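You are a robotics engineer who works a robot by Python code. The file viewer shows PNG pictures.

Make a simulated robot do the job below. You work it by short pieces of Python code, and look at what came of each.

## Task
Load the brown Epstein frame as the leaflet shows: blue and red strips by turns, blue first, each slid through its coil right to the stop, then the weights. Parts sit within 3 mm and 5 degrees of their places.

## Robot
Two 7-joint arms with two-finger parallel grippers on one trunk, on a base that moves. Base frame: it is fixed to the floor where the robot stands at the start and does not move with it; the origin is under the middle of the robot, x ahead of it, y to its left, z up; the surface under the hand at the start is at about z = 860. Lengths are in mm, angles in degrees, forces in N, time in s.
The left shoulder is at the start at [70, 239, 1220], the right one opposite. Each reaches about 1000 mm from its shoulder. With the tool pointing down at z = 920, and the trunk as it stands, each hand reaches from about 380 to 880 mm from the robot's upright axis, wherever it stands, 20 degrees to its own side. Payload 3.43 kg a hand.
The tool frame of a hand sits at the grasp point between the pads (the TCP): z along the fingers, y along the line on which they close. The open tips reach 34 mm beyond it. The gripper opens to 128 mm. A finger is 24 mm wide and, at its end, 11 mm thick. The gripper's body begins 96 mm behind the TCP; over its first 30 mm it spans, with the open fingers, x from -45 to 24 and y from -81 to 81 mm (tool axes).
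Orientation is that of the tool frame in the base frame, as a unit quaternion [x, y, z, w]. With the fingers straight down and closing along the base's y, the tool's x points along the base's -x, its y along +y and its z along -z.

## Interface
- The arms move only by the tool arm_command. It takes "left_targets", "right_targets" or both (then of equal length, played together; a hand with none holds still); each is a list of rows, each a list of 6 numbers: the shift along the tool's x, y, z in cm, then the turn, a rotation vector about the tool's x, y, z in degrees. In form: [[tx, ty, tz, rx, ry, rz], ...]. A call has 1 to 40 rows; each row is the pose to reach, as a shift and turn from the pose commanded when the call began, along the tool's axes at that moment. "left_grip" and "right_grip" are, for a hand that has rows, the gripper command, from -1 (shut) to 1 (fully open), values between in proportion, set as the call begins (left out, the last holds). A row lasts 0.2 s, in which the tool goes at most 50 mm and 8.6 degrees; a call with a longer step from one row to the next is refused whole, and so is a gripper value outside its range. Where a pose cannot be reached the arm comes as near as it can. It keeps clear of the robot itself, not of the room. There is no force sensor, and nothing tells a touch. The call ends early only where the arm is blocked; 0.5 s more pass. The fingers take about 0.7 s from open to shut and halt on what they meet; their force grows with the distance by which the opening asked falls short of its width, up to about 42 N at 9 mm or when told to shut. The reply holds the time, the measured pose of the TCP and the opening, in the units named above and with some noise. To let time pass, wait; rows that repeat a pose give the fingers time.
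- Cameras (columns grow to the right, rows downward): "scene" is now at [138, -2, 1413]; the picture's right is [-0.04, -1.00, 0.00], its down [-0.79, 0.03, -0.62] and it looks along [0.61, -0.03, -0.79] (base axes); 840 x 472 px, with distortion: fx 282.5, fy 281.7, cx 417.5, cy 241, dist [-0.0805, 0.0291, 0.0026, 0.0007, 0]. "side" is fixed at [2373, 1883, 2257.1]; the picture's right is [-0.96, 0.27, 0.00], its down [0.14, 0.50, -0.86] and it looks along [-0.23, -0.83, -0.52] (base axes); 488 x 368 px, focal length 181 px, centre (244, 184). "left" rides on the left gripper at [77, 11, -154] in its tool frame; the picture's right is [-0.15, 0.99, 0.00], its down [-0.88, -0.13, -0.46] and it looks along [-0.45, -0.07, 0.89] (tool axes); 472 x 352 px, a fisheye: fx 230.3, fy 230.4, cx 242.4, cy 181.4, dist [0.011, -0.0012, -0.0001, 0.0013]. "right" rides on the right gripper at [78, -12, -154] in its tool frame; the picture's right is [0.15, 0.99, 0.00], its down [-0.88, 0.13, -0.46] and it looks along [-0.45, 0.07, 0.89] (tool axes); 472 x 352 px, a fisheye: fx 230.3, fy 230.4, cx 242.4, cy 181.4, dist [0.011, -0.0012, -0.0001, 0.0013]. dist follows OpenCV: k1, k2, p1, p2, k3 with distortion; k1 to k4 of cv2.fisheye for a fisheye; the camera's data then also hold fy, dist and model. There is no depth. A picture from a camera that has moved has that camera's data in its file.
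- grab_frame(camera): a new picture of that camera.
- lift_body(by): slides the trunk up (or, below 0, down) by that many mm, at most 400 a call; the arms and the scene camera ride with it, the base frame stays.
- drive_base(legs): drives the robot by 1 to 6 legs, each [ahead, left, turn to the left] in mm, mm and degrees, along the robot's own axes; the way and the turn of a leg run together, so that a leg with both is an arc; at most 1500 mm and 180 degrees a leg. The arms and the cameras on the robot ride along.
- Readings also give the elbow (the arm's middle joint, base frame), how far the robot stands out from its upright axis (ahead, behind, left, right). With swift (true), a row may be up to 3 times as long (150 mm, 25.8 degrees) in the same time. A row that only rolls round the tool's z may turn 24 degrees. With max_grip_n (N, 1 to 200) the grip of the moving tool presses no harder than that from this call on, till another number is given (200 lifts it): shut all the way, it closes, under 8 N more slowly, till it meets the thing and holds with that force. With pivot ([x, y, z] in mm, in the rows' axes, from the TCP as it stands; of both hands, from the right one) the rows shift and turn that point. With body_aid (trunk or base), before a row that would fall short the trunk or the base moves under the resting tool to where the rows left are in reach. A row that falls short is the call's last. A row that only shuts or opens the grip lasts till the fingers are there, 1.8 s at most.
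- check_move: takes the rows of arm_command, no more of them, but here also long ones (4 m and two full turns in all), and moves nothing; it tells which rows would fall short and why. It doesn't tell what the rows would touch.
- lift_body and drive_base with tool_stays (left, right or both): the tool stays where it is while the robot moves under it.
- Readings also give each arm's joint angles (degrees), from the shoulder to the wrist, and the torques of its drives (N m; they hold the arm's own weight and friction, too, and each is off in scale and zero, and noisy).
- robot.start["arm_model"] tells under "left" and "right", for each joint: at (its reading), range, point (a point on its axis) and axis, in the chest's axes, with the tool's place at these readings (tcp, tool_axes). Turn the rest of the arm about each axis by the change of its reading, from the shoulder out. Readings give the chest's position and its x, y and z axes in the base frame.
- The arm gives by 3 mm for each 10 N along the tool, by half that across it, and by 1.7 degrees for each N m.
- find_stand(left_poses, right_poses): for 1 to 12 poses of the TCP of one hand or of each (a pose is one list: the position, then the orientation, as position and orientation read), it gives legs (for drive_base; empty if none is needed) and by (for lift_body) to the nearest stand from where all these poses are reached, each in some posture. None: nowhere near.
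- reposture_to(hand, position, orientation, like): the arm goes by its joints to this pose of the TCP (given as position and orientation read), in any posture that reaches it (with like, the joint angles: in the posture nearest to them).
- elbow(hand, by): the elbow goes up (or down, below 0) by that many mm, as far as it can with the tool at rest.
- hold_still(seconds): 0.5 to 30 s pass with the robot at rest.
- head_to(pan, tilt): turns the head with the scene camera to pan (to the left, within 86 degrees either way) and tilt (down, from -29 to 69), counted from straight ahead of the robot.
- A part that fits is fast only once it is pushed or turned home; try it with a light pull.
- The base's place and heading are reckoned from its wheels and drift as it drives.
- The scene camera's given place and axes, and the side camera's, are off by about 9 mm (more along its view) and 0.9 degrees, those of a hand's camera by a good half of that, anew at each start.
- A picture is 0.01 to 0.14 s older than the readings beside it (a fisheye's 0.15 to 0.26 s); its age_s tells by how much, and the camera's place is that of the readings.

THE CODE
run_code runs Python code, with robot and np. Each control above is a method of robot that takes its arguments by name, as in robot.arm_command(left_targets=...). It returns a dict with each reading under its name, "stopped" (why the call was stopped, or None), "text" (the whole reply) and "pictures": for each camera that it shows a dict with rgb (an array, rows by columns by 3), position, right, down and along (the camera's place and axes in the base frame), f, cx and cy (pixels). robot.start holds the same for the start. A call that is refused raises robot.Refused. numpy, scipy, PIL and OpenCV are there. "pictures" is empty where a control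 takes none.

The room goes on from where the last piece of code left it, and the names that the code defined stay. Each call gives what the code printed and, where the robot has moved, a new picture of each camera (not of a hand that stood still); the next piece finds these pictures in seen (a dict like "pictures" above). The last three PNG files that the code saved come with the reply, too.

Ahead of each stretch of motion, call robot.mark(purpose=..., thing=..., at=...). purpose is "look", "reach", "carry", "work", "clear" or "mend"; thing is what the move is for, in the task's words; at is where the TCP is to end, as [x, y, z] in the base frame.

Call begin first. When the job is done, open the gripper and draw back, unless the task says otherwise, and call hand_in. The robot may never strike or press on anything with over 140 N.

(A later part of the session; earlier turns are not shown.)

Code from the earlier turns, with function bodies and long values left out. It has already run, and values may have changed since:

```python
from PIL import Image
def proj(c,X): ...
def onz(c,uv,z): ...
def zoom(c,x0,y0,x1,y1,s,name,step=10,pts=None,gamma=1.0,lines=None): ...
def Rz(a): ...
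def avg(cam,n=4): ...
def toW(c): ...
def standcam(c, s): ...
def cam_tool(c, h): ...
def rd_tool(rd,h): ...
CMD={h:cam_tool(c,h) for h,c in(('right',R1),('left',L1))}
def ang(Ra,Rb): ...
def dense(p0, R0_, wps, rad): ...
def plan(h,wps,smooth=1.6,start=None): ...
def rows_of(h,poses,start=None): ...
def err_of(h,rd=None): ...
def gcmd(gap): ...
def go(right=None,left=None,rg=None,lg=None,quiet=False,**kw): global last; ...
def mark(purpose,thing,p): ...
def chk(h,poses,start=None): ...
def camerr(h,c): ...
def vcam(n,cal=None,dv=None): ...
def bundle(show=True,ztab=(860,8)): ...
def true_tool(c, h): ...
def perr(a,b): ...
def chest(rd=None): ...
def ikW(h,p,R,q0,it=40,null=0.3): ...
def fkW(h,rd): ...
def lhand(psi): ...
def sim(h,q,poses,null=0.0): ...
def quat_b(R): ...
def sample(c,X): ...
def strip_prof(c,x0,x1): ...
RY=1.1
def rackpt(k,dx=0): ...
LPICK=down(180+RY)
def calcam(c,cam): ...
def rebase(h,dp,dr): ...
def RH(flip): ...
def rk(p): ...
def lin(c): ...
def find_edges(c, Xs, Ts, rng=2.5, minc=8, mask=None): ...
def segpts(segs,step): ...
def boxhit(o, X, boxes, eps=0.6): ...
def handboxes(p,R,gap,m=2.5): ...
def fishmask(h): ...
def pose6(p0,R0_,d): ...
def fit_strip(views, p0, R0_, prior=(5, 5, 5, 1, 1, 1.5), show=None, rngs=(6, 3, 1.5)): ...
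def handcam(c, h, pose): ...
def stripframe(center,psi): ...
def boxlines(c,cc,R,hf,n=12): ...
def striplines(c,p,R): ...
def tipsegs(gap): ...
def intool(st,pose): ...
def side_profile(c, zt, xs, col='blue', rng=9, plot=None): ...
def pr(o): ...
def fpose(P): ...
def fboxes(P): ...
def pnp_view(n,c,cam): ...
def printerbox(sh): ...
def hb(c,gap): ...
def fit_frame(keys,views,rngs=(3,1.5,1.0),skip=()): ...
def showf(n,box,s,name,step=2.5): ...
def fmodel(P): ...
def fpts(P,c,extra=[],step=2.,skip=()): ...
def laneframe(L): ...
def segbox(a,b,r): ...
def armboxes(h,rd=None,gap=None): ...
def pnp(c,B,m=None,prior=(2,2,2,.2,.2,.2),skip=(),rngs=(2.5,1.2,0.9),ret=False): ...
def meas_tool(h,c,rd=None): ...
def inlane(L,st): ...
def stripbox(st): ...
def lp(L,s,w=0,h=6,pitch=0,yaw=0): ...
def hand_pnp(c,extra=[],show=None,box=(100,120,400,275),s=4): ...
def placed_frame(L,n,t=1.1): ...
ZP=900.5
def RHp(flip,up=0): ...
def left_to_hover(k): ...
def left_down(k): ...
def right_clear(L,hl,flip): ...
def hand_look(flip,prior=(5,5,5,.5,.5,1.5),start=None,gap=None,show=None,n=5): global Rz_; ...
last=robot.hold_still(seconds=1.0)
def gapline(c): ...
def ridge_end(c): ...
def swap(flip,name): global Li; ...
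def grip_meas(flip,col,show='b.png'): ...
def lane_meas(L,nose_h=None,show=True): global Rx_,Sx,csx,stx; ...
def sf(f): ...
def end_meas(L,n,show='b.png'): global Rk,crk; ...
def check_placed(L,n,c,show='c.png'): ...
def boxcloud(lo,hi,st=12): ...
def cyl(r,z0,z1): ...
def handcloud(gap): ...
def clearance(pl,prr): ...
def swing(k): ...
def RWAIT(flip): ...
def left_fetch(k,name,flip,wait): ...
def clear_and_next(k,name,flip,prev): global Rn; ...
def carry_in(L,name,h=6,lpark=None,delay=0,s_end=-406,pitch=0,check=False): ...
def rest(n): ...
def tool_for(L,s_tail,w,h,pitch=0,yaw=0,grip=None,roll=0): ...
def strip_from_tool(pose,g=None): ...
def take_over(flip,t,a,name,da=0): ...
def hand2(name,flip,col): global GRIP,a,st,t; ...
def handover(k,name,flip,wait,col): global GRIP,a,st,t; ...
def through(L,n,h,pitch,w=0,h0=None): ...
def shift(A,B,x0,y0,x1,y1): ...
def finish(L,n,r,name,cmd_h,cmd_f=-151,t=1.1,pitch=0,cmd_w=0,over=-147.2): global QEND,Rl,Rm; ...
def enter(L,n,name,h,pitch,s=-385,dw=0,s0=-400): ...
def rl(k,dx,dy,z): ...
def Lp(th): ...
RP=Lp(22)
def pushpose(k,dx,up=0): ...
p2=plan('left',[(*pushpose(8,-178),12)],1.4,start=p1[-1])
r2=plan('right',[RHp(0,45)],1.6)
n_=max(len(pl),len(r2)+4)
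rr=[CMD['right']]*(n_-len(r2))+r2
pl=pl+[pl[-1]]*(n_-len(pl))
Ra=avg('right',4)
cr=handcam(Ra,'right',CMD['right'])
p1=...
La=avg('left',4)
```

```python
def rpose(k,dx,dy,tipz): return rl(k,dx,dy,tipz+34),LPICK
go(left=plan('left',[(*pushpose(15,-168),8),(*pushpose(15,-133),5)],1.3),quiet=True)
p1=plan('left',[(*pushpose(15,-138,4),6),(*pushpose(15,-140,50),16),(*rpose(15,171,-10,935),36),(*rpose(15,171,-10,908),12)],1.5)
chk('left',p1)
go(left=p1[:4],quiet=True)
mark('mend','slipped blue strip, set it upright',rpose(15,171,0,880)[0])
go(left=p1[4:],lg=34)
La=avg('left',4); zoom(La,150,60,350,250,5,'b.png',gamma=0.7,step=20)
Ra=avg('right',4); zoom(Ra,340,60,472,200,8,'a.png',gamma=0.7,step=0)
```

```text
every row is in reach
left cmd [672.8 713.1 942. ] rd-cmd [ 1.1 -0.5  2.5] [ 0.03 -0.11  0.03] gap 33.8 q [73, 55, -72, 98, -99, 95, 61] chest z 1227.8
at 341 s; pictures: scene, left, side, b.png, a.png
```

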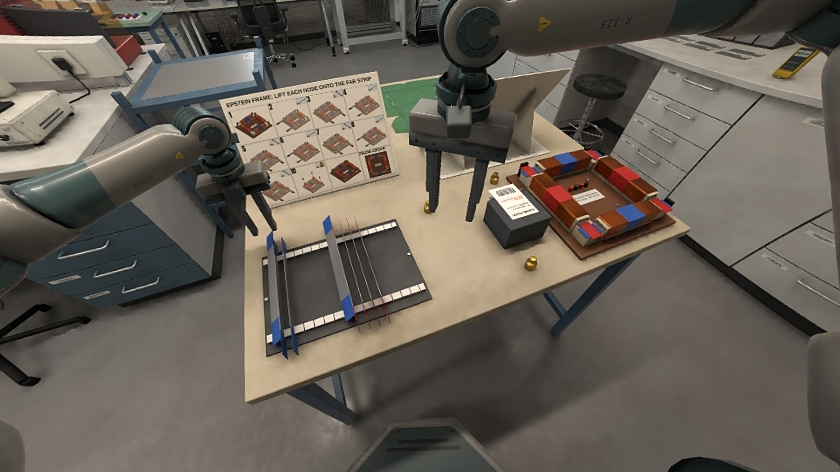

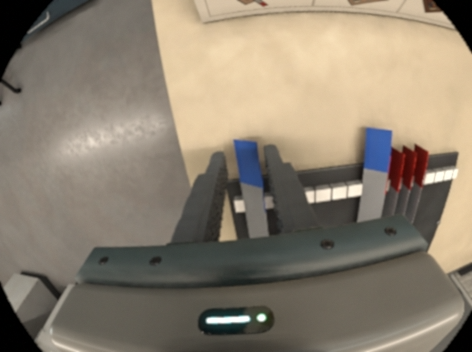

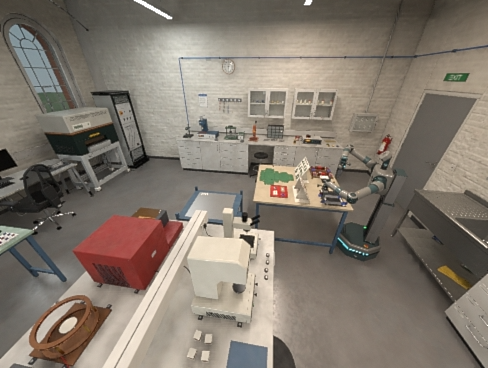

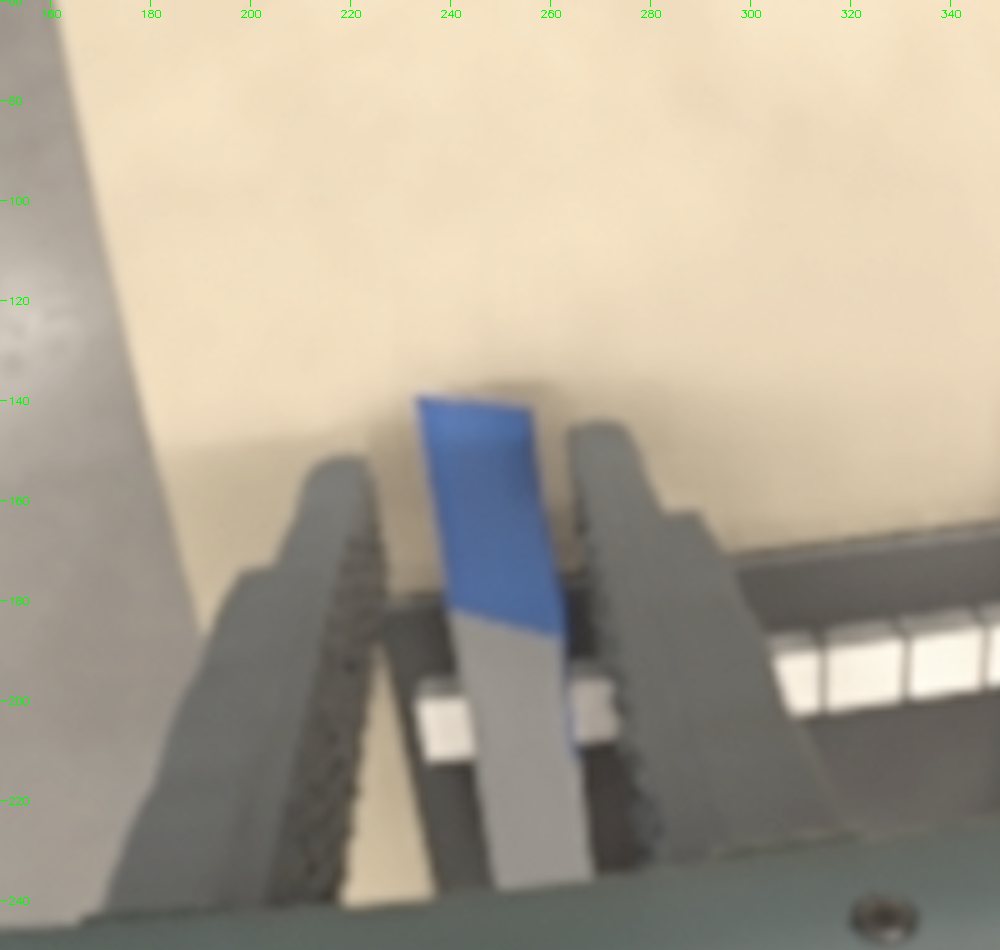

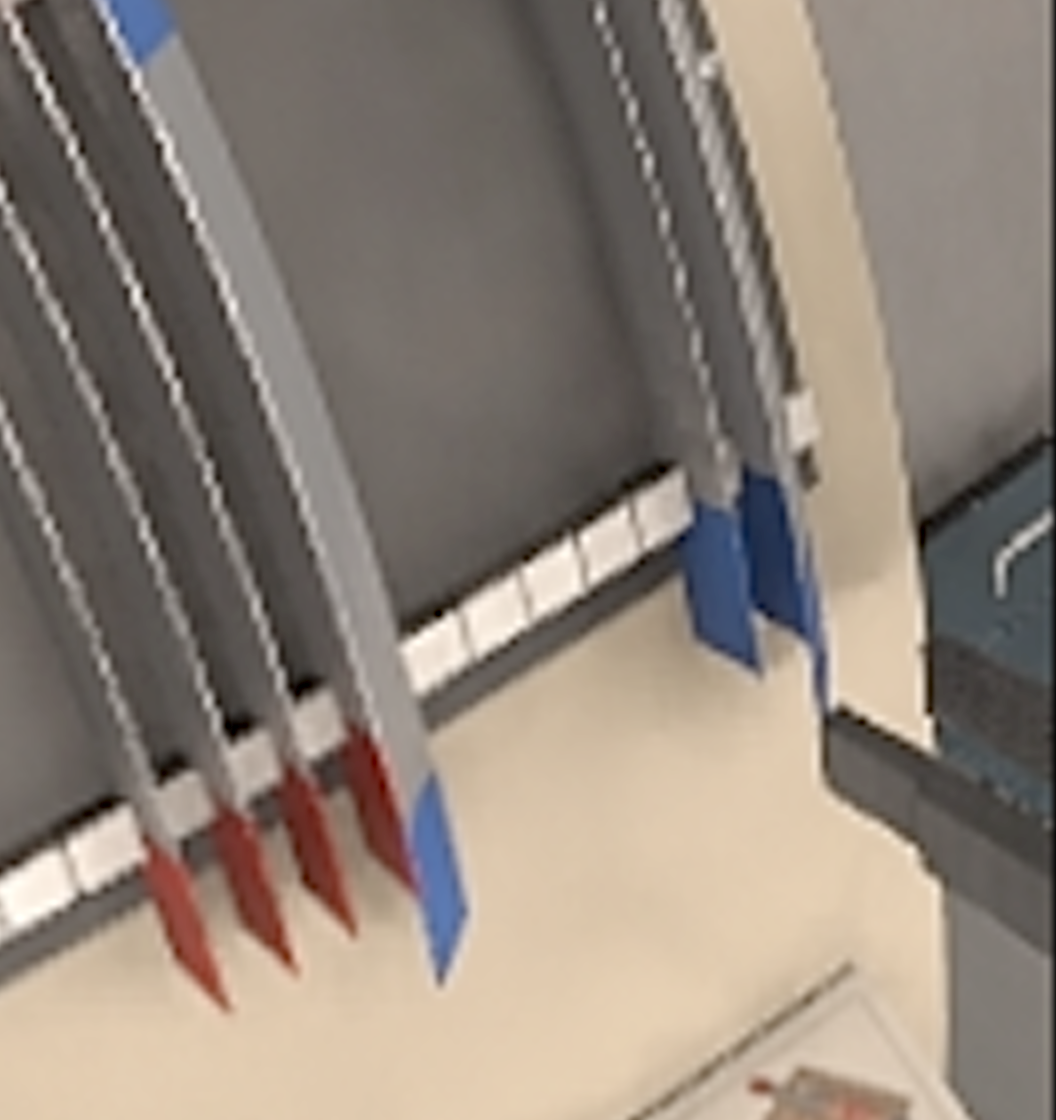

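```python
mt=meas_tool('left',La); cl=handcam(La,'left',mt)
for nm,u,z in [('lower',(233.3,139.3),873),('upper',(256.2,141.8),894.5),('lower paint',(239.7,181.3),873),('upper paint',(262,187.3),894.5),('slot 11',(314.7,196),874),('slot 10',(331,194.5),874)]:
    P=onz(cl,np.array([u])-0.5,z)[0]; print(nm,(Rz(-RY)@(P-rackpt(15))).round(1),'tool',(mt[1].T@(P-mt[0])).round(1))
for nm,u in [('left tip',(224,153)),('right tip',(264,146))]:
    P=onz(cl,np.array([u])-0.5,mt[0][2]-33)[0]; print(nm,(mt[1].T@(P-mt[0])).round(1))
```

```text
lower [182.5   1.5 873. ] tool [ 10.7 -10.9  71.1]
upper [183.2 -21.2 894.5] tool [11.4 11.8 49.6]
lower paint [134.1   2.2 873. ] tool [-37.7 -11.6  71. ]
upper paint [134.9 -21.3 894.5] tool [-36.9  11.9  49.4]
slot 11 [103.5 -81.9 874. ] tool [-68.3  72.5  69.8]
slot 10 [ 102.4 -102.3  874. ] tool [-69.4  92.9  69.8]
left tip [ 10.4 -17.3  33. ]
right tip [11.9 17.9 33. ]
at 341 s; pictures: none, as the robot has not moved
```

```python
go(left=plan('left',[(*rpose(15,171,-10,872),9)],1.2)+plan('left',[(*rpose(15,171,-5.5,874),3),(*rpose(15,171,0,880),2.5),(*rpose(15,171,6.2,886),2.5)],1.2,start=rpose(15,171,-10,872)))
La=avg('left',4); zoom(La,150,60,350,250,5,'b.png',gamma=0.7,step=20); print(last['left_joint torques'])
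Ra=avg('right',4); zoom(Ra,340,0,472,200,6,'a.png',gamma=0.7,step=0)
```

```text
left cmd [672.5 729.3 920. ] rd-cmd [ 1.6 -1.4  0.1] [ 0.03 -0.11  0.03] gap 33.8 q [71, 56, -72, 98, -101, 92, 59] chest z 1227.8
[27.4, 5.52, 8.38, 1.62, 0.05, -0.1, -0.05]
at 345 s; pictures: scene, left, side, b.png, a.png
```

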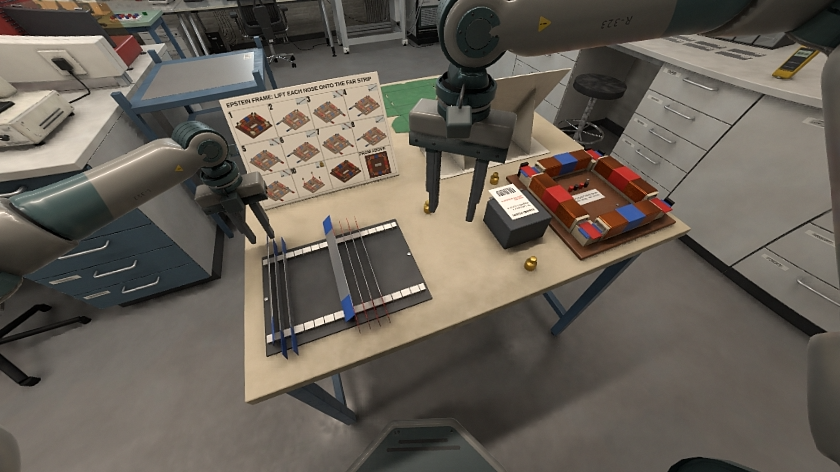

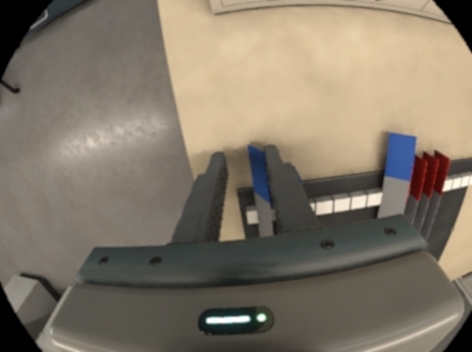

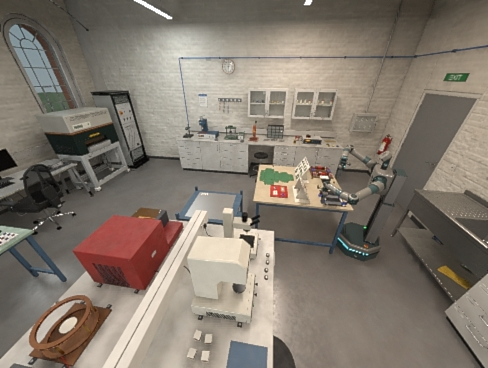

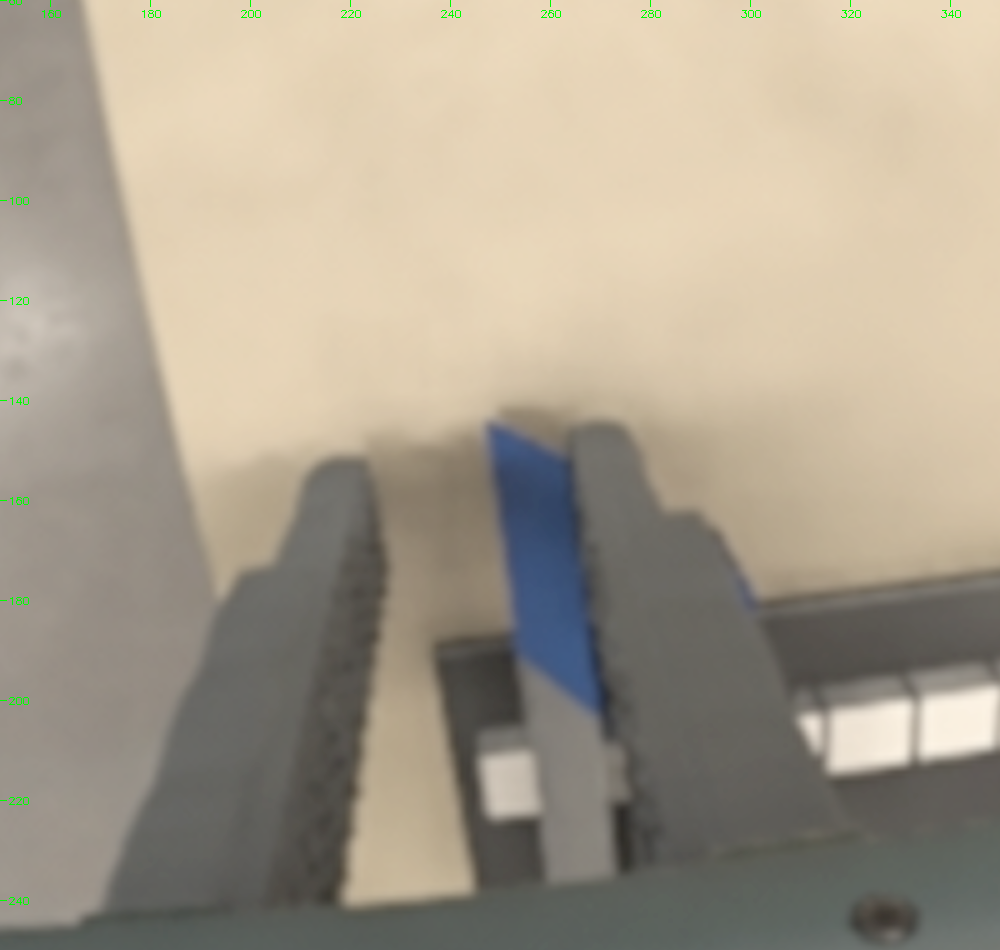

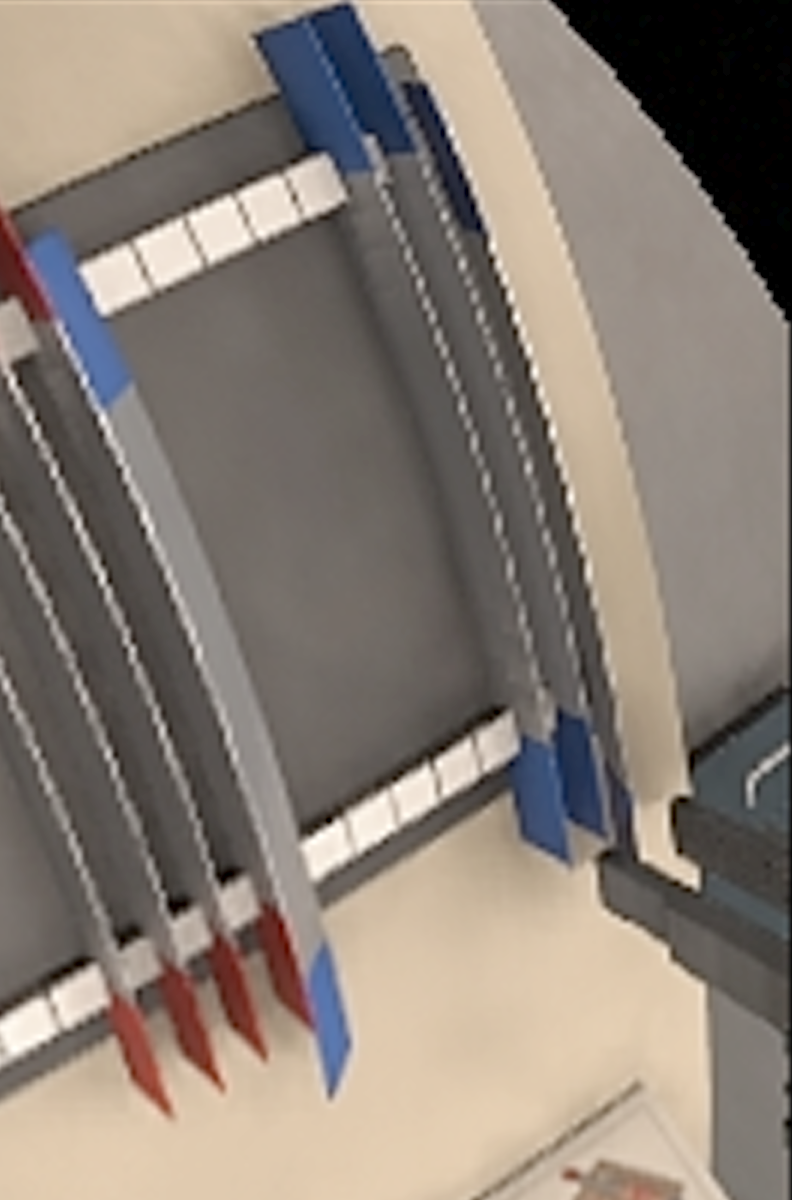

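```python
go(left=plan('left',[(*rpose(15,171,1.8,885),2.2)],1),lg=21,quiet=True)
go(left=[CMD['left']]+plan('left',[(*rpose(15,171,1.6,876),3.5)],1),lg=4.5)
La=avg('left',4); zoom(La,150,60,350,250,5,'b.png',gamma=0.7,step=20); print(last['left_joint torques'])
Ra=avg('right',4); zoom(Ra,340,0,472,200,6,'a.png',gamma=0.7,step=0)
Sx=avg('scene',4); cs=calcam(Sx,'scene')
L_=[proj(cs,np.array([rl(k,d-150,0,864.5),rl(k,d-150,0,894.5),rl(k,d+150,0,894.5),rl(k,d+150,0,864.5)])) for k,d in [(13,0),(14,0),(15,31)]]
a=zoom(Sx,255,215,305,372,6,None,gamma=0.7,lines=L_,step=20); b=zoom(Sx,255,215,305,372,6,None,gamma=0.7,step=0)
Image.fromarray(np.hstack([a,b])).save('c.png')
```

```text
left cmd [672.6 724.7 910. ] rd-cmd [ 0.1 -1.5  1.2] [0.   0.   0.03] gap 4.1 q [70, 56, -73, 97, -101, 92, 59] chest z 1227.8
[28.0, 5.37, 8.08, 2.44, -0.09, -0.08, 0.07]
at 348 s; pictures: scene, left, side, b.png, a.png, c.png
```

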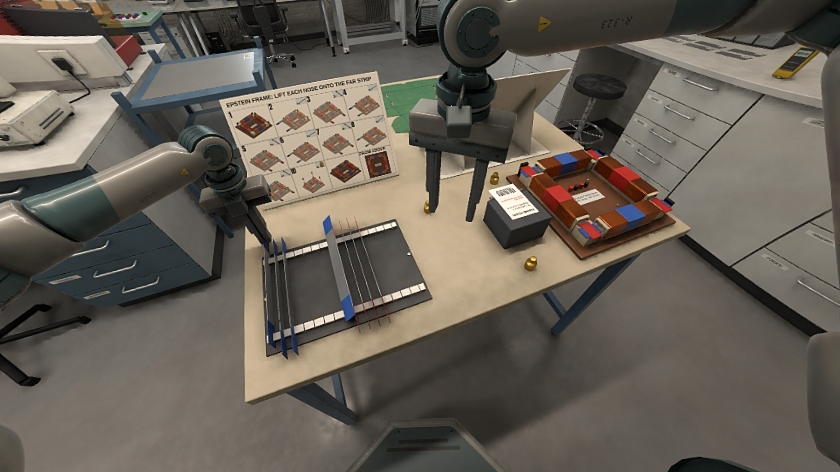

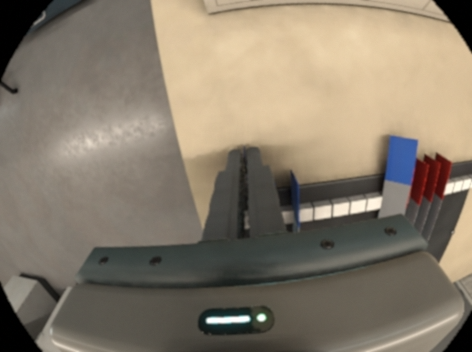

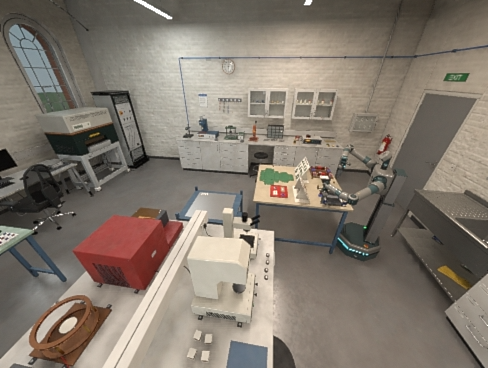

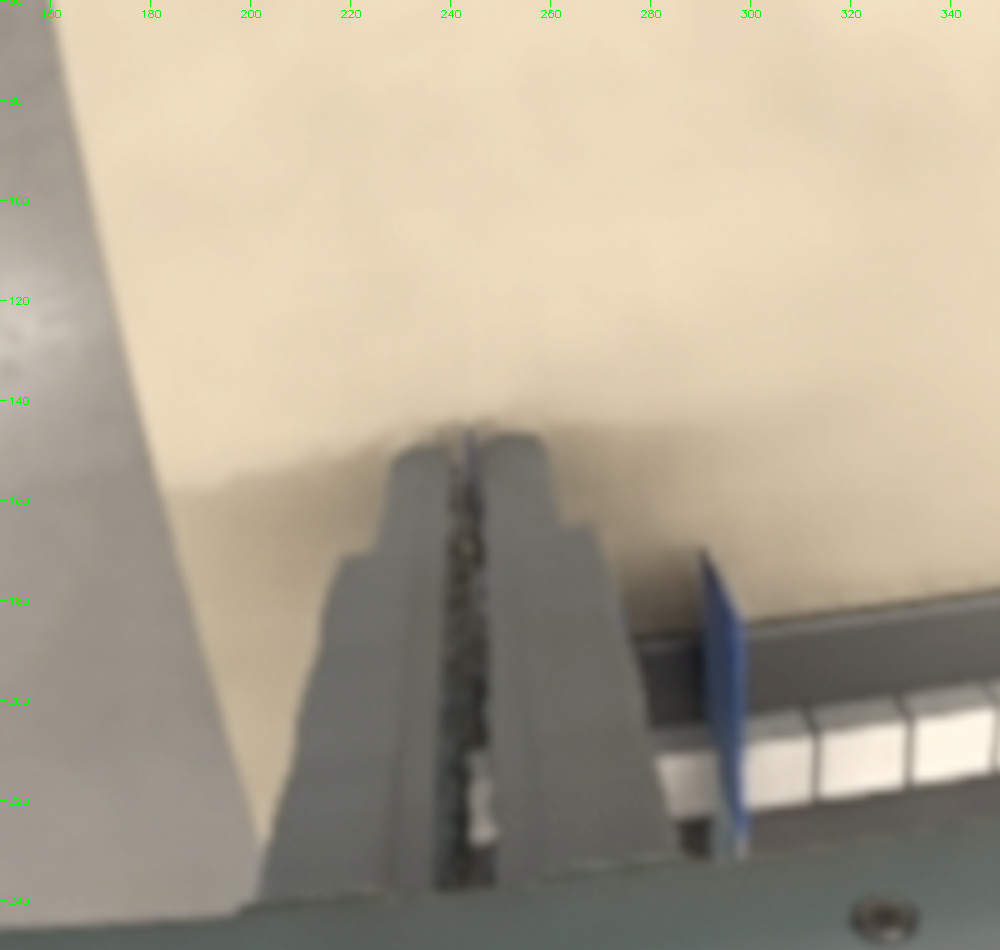

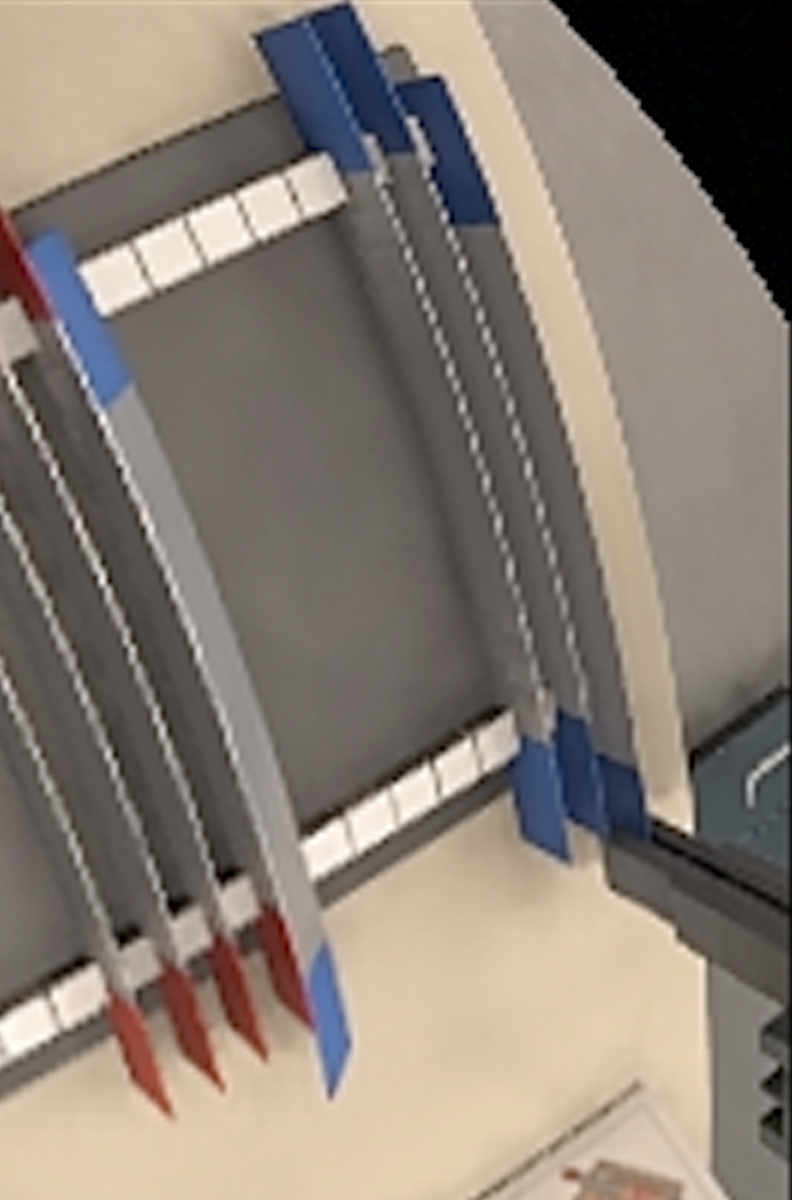

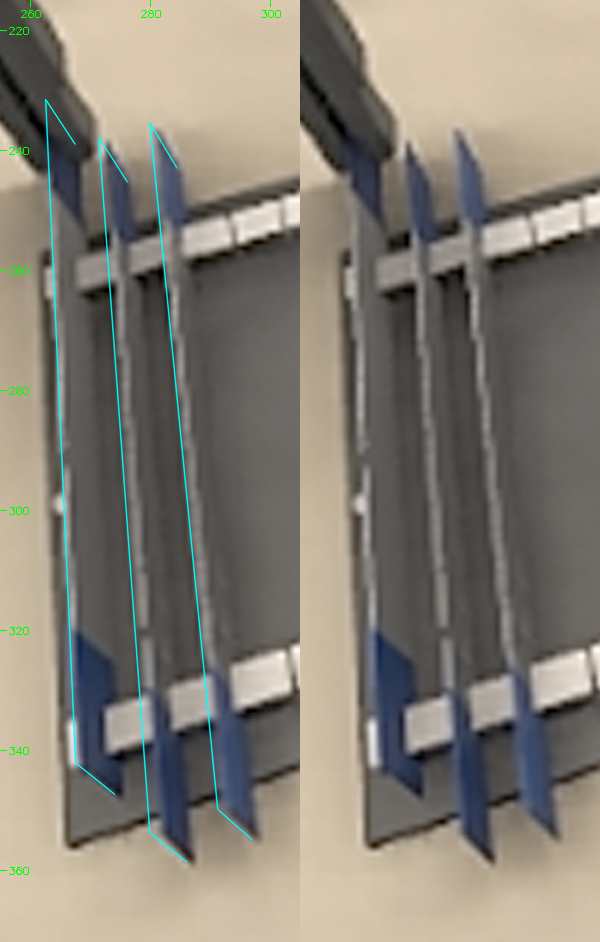

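```python
mark('mend','other slipped blue strip, set it upright',rpose(8,171,0,876)[0])
go(left=[CMD['left']]+plan('left',[(*rpose(15,172,1.6,912),14),(*rpose(8,171,-10,922),30),(*rpose(8,171,-10,908),10)],1.4),lg=16,quiet=True) if False else None
p1=[CMD['left']]+plan('left',[(*rpose(15,172,1.6,914),14),(*rpose(8,171,-10,918),30),(*rpose(8,171,-10,908),10)],1.4)
go(left=p1[:5],lg=12,quiet=True); go(left=p1[5:],lg=34)
La=avg('left',4); zoom(La,150,60,350,250,5,'b.png',gamma=0.7,step=20)
mt=meas_tool('left',La); cl=handcam(La,'left',mt)
im=La['rgb'].astype(float); bl=(im[...,2]-im[...,0])
def blue_edges(row,x0=225,x1=268):
    v=bl[row,x0:x1]; th=(v.max()+np.median(bl[120,x0:x1]))/2; i=np.where(v>th)[0]; a_,b_=i[0],i[-1]
    return x0+a_-(v[a_]-th)/(v[a_]-v[a_-1]), x0+b_+(v[b_]-th)/(v[b_]-v[b_+1])
for row in [150,155,160]:
    e=blue_edges(row)
    print(row,[(mt[1].T@(onz(cl,np.array([[e[i],row]]),z)[0]-mt[0])).round(1) for i,z in [(0,873),(1,894.5)]])
```

```text
left cmd [675.6 566.2 942. ] rd-cmd [ 0.6 -1.6  1.2] [-0.06 -0.25  0.03] gap 33.9 q [76, 38, -74, 91, -102, 97, 70] chest z 1226.8
150 [array([ -1.1, -12.7,  70.4]), array([ 3. , 11.3, 48.9])]
155 [array([ -6.7, -12.8,  70.4]), array([-2. , 11.1, 48.9])]
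160 [array([-12.4, -12.7,  70.3]), array([-7.2, 11.6, 48.9])]
at 351 s; pictures: scene, left, side, b.png
```

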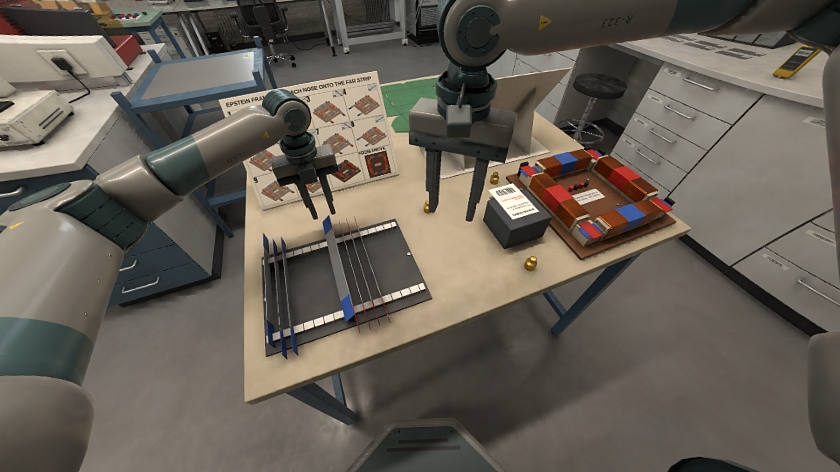

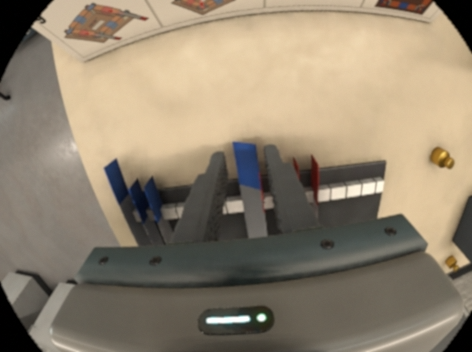

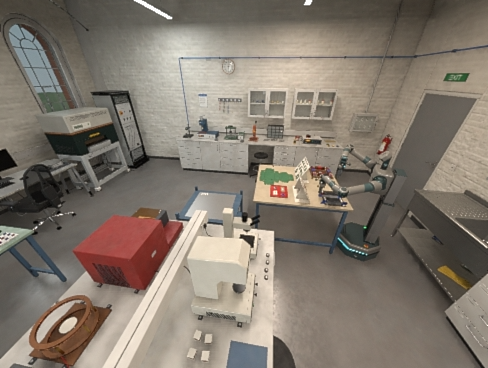

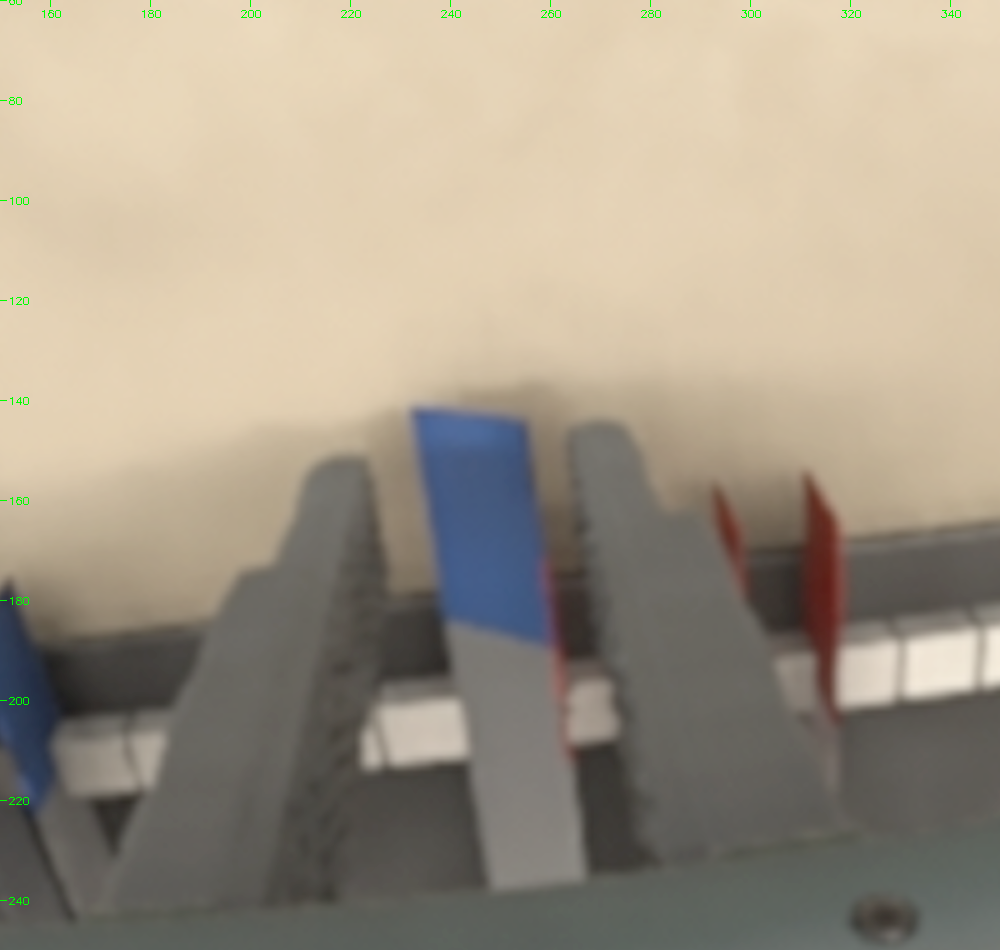

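```python
o=0.7
go(left=plan('left',[(*rpose(8,171,-10+o,872),9)],1.2)+plan('left',[(*rpose(8,171,-5.5+o,874),3),(*rpose(8,171,0+o,880),2.5),(*rpose(8,171,6.2+o,886),2.5)],1.2,start=rpose(8,171,-10+o,872)),quiet=True)
La=avg('left',3); zoom(La,150,60,350,250,4,'b.png',gamma=0.7,step=20)
im=La['rgb'].astype(float); bl=(im[...,2]-im[...,0]); e=blue_edges(165,235,272); print(e); assert 247<e[0]<254
go(left=plan('left',[(*rpose(8,171,1.8+o,885),2.2)],1),lg=21,quiet=True)
go(left=[CMD['left']]+plan('left',[(*rpose(8,171,1.6+o,876),3.5)],1),lg=4.5)
Ra=avg('right',4); zoom(Ra,280,0,472,200,5,'a.png',gamma=0.7,step=0)
Sx=avg('scene',4); cs=calcam(Sx,'scene')
L_=[proj(cs,np.array([rl(k,d-150,0,864.5),rl(k,d-150,0,894.5),rl(k,d+150,0,894.5),rl(k,d+150,0,864.5)])) for k,d in [(13,0),(14,0),(15,31),(8,28),(7,0)]]
a=zoom(Sx,255,205,375,372,6,None,gamma=0.7,lines=L_,step=20); b=zoom(Sx,255,205,375,372,6,None,gamma=0.7,step=0)
Image.fromarray(np.hstack([a,b])).save('c.png')
```

```text
Traceback (most recent call last):
  File "code117", line 4, in <module>
    im=La['rgb'].astype(float); bl=(im[...,2]-im[...,0]); e=blue_edges(165,235,272); print(e); assert 247<e[0]<254
                                                            ~~~~~~~~~~^^^^^^^^^^^^^
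  File "code116", line 10, in blue_edges
    return x0+a_-(v[a_]-th)/(v[a_]-v[a_-1]), x0+b_+(v[b_]-th)/(v[b_]-v[b_+1])
                                                                     ~^^^^^^
IndexError: index 37 is out of bounds for axis 0 with size 37
at 355 s; pictures: scene, left, side, b.png
```

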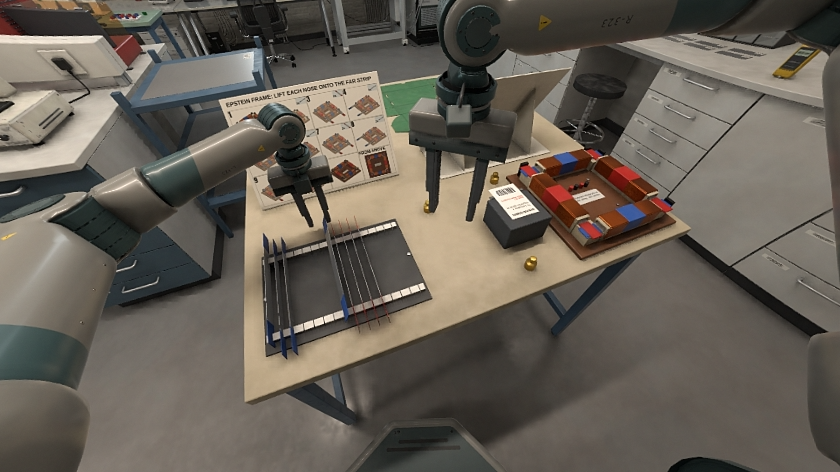

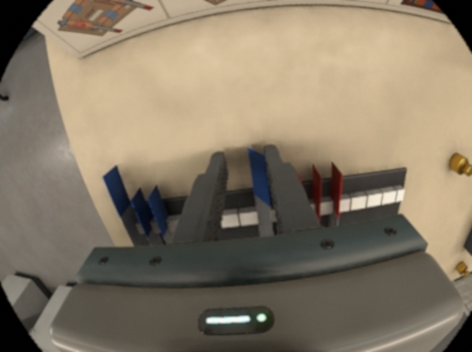

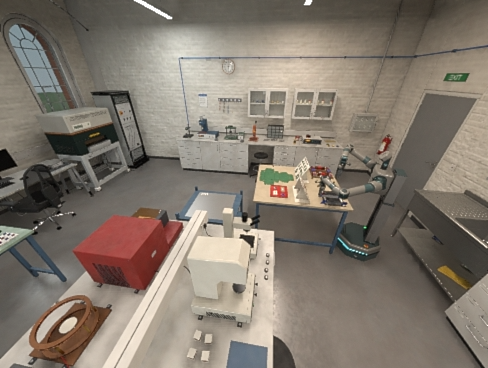

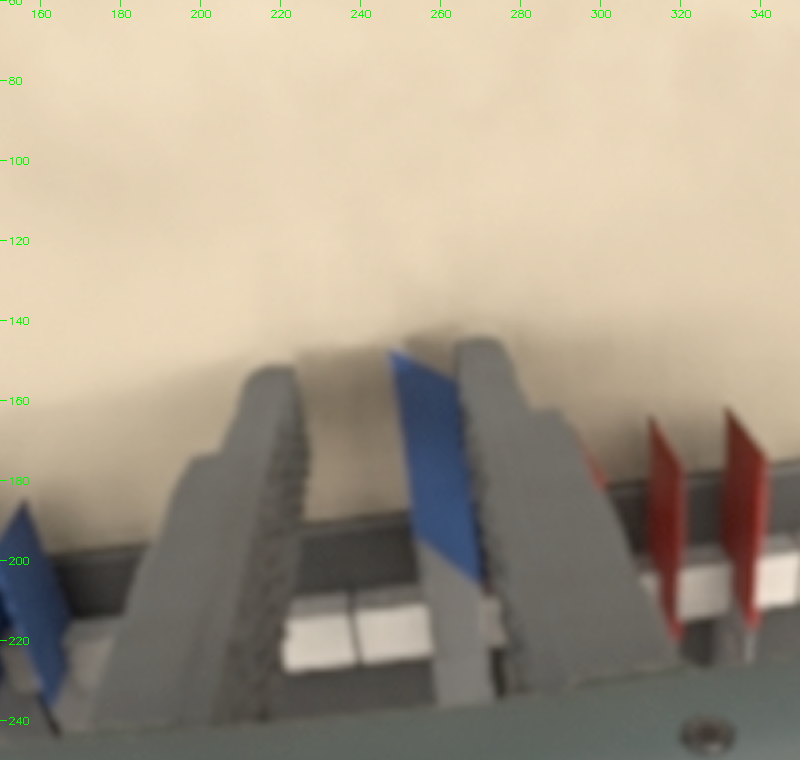

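```python
go(left=plan('left',[(*rpose(8,171,1.8+o,885),2.2)],1),lg=21,quiet=True)
go(left=[CMD['left']]+plan('left',[(*rpose(8,171,1.6+o,876),3.5)],1),lg=4.5)
Ra=avg('right',4); zoom(Ra,280,0,472,200,5,'a.png',gamma=0.7,step=0)
Sx=avg('scene',4); cs=calcam(Sx,'scene')
L_=[proj(cs,np.array([rl(k,d-150,0,864.5),rl(k,d-150,0,894.5),rl(k,d+150,0,894.5),rl(k,d+150,0,864.5)])) for k,d in [(13,0),(14,0),(15,31),(8,28),(7,0)]]
a=zoom(Sx,255,205,375,372,6,None,gamma=0.7,lines=L_,step=20); b=zoom(Sx,255,205,375,372,6,None,gamma=0.7,step=0)
Image.fromarray(np.hstack([a,b])).save('c.png')
```

```text
left cmd [675.4 578.5 910. ] rd-cmd [-0.4 -2.   0.6] [-0.2  -0.16  0.03] gap 3.9 q [73, 39, -75, 91, -103, 94, 69] chest z 1226.8
at 358 s; pictures: scene, left, side, a.png, c.png
```

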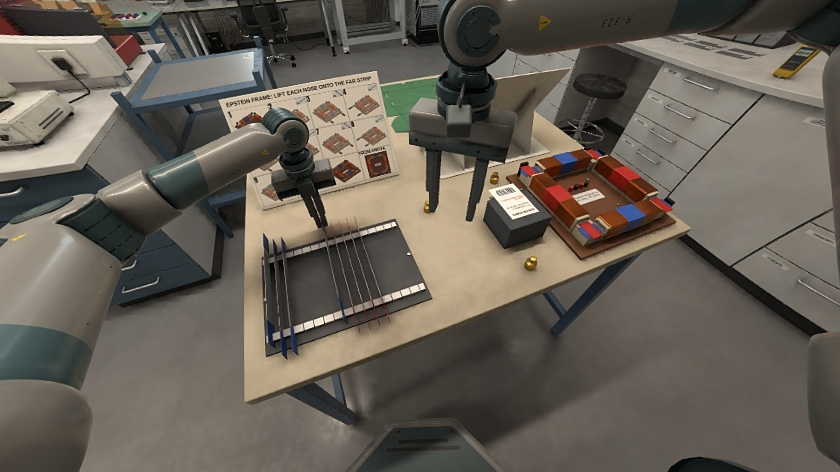

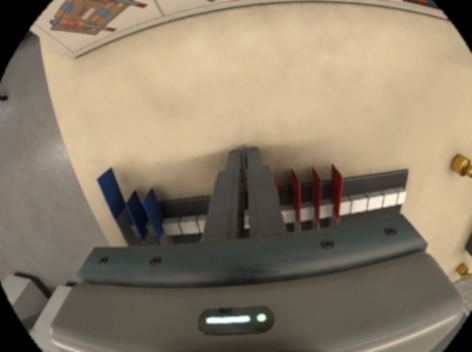

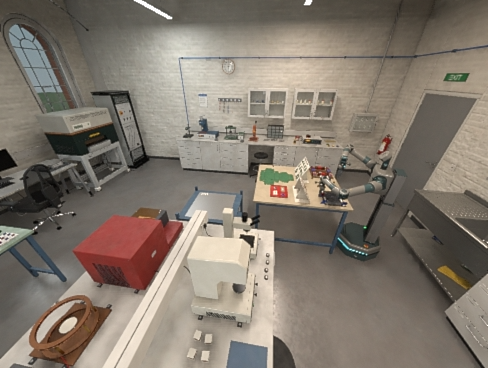

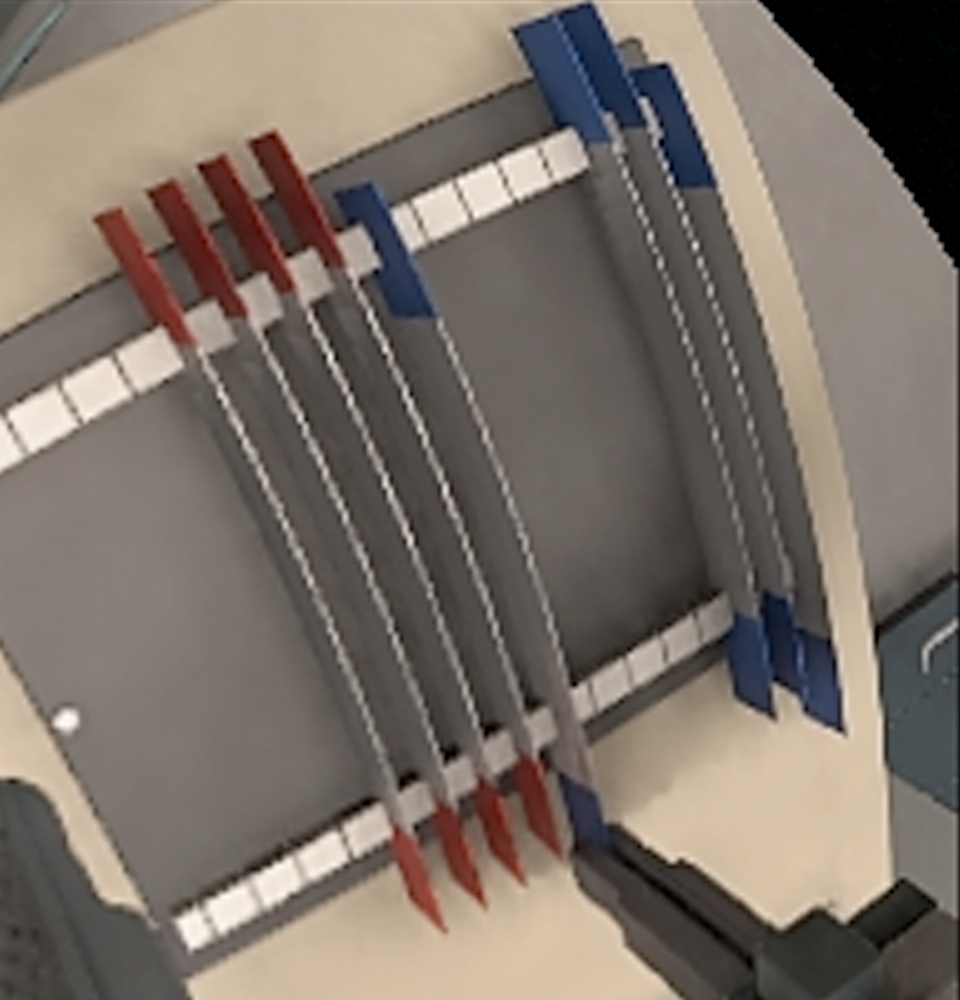

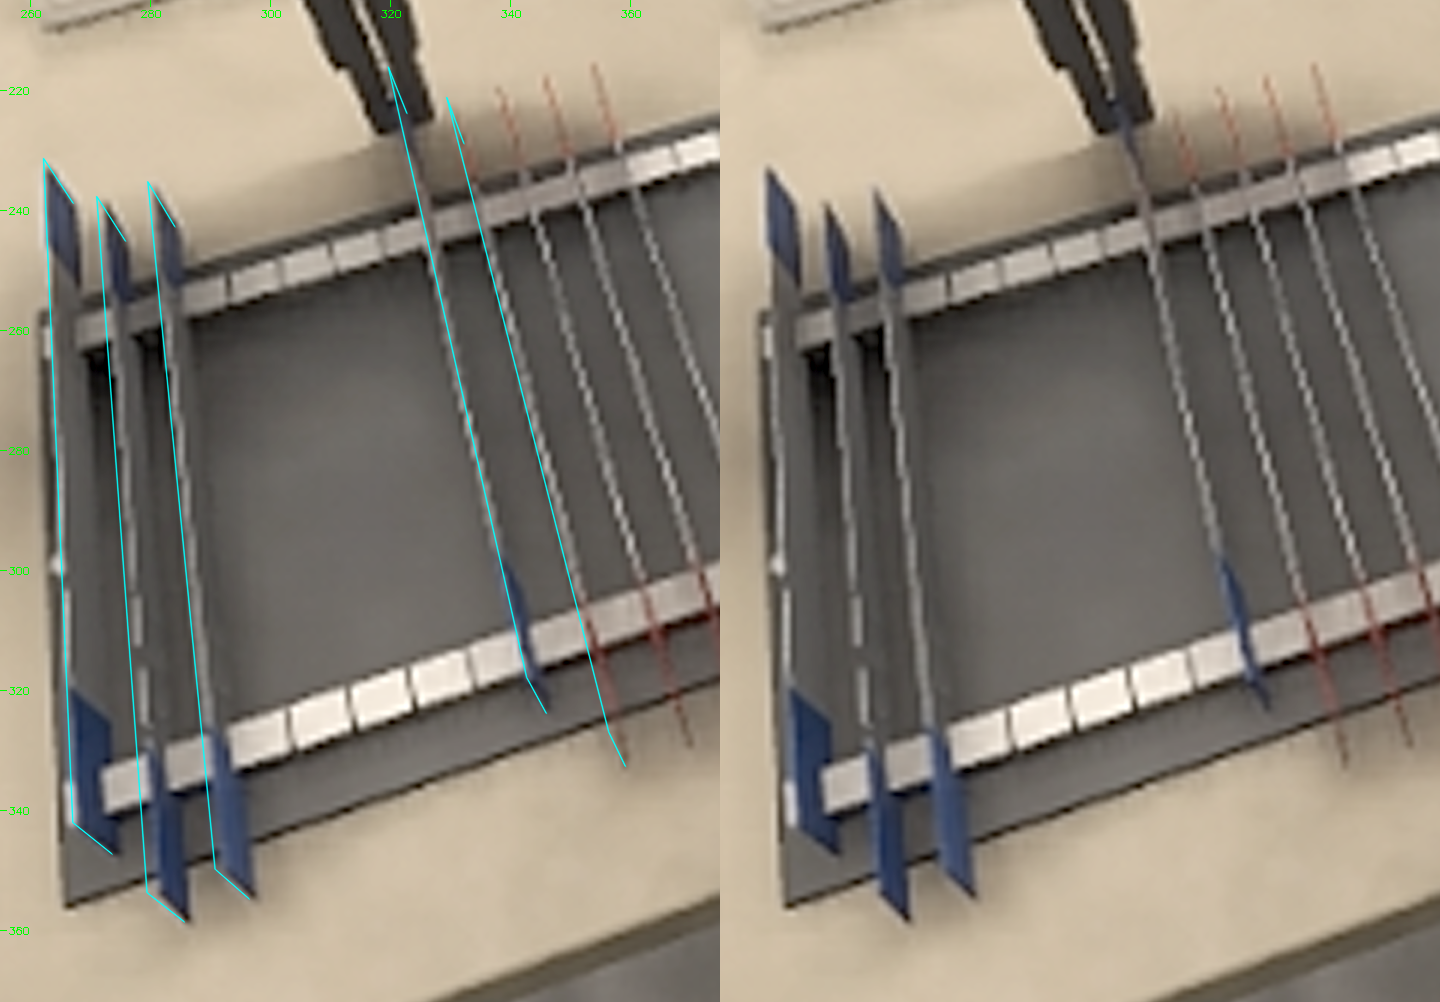

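```python
DXK={8:28.5,15:31.5}
def rackpt(k,dx=None): return np.array([507.7,404.9,0])+Rz(RY)@[DXK.get(k,0) if dx is None else dx,21.0*k+(0.8 if dx is None else 0),0]
mark('reach','blue strip 5',rackpt(8)+[0,0,ZP])
go(left=[CMD['left']]+plan('left',[(*rpose(8,165,2,903),14),(*rpose(8,34,1,903),28),(rackpt(8)+[0,0,ZP+26],LPICK,12),(rackpt(8)+[0,0,ZP],LPICK,10)],1.4),lg=9)
La=avg('left',3); zoom(La,150,0,350,250,4,'b.png',gamma=0.7,step=20)
```

```text
left cmd [533.  574.2 900.5] rd-cmd [ 0.3  0.3 -1.7] [-0.11 -0.03 -0.08] gap 8.0 q [69, 43, -76, 118, -104, 96, 91] chest z 1226.4
at 361 s; pictures: scene, left, side, b.png
```

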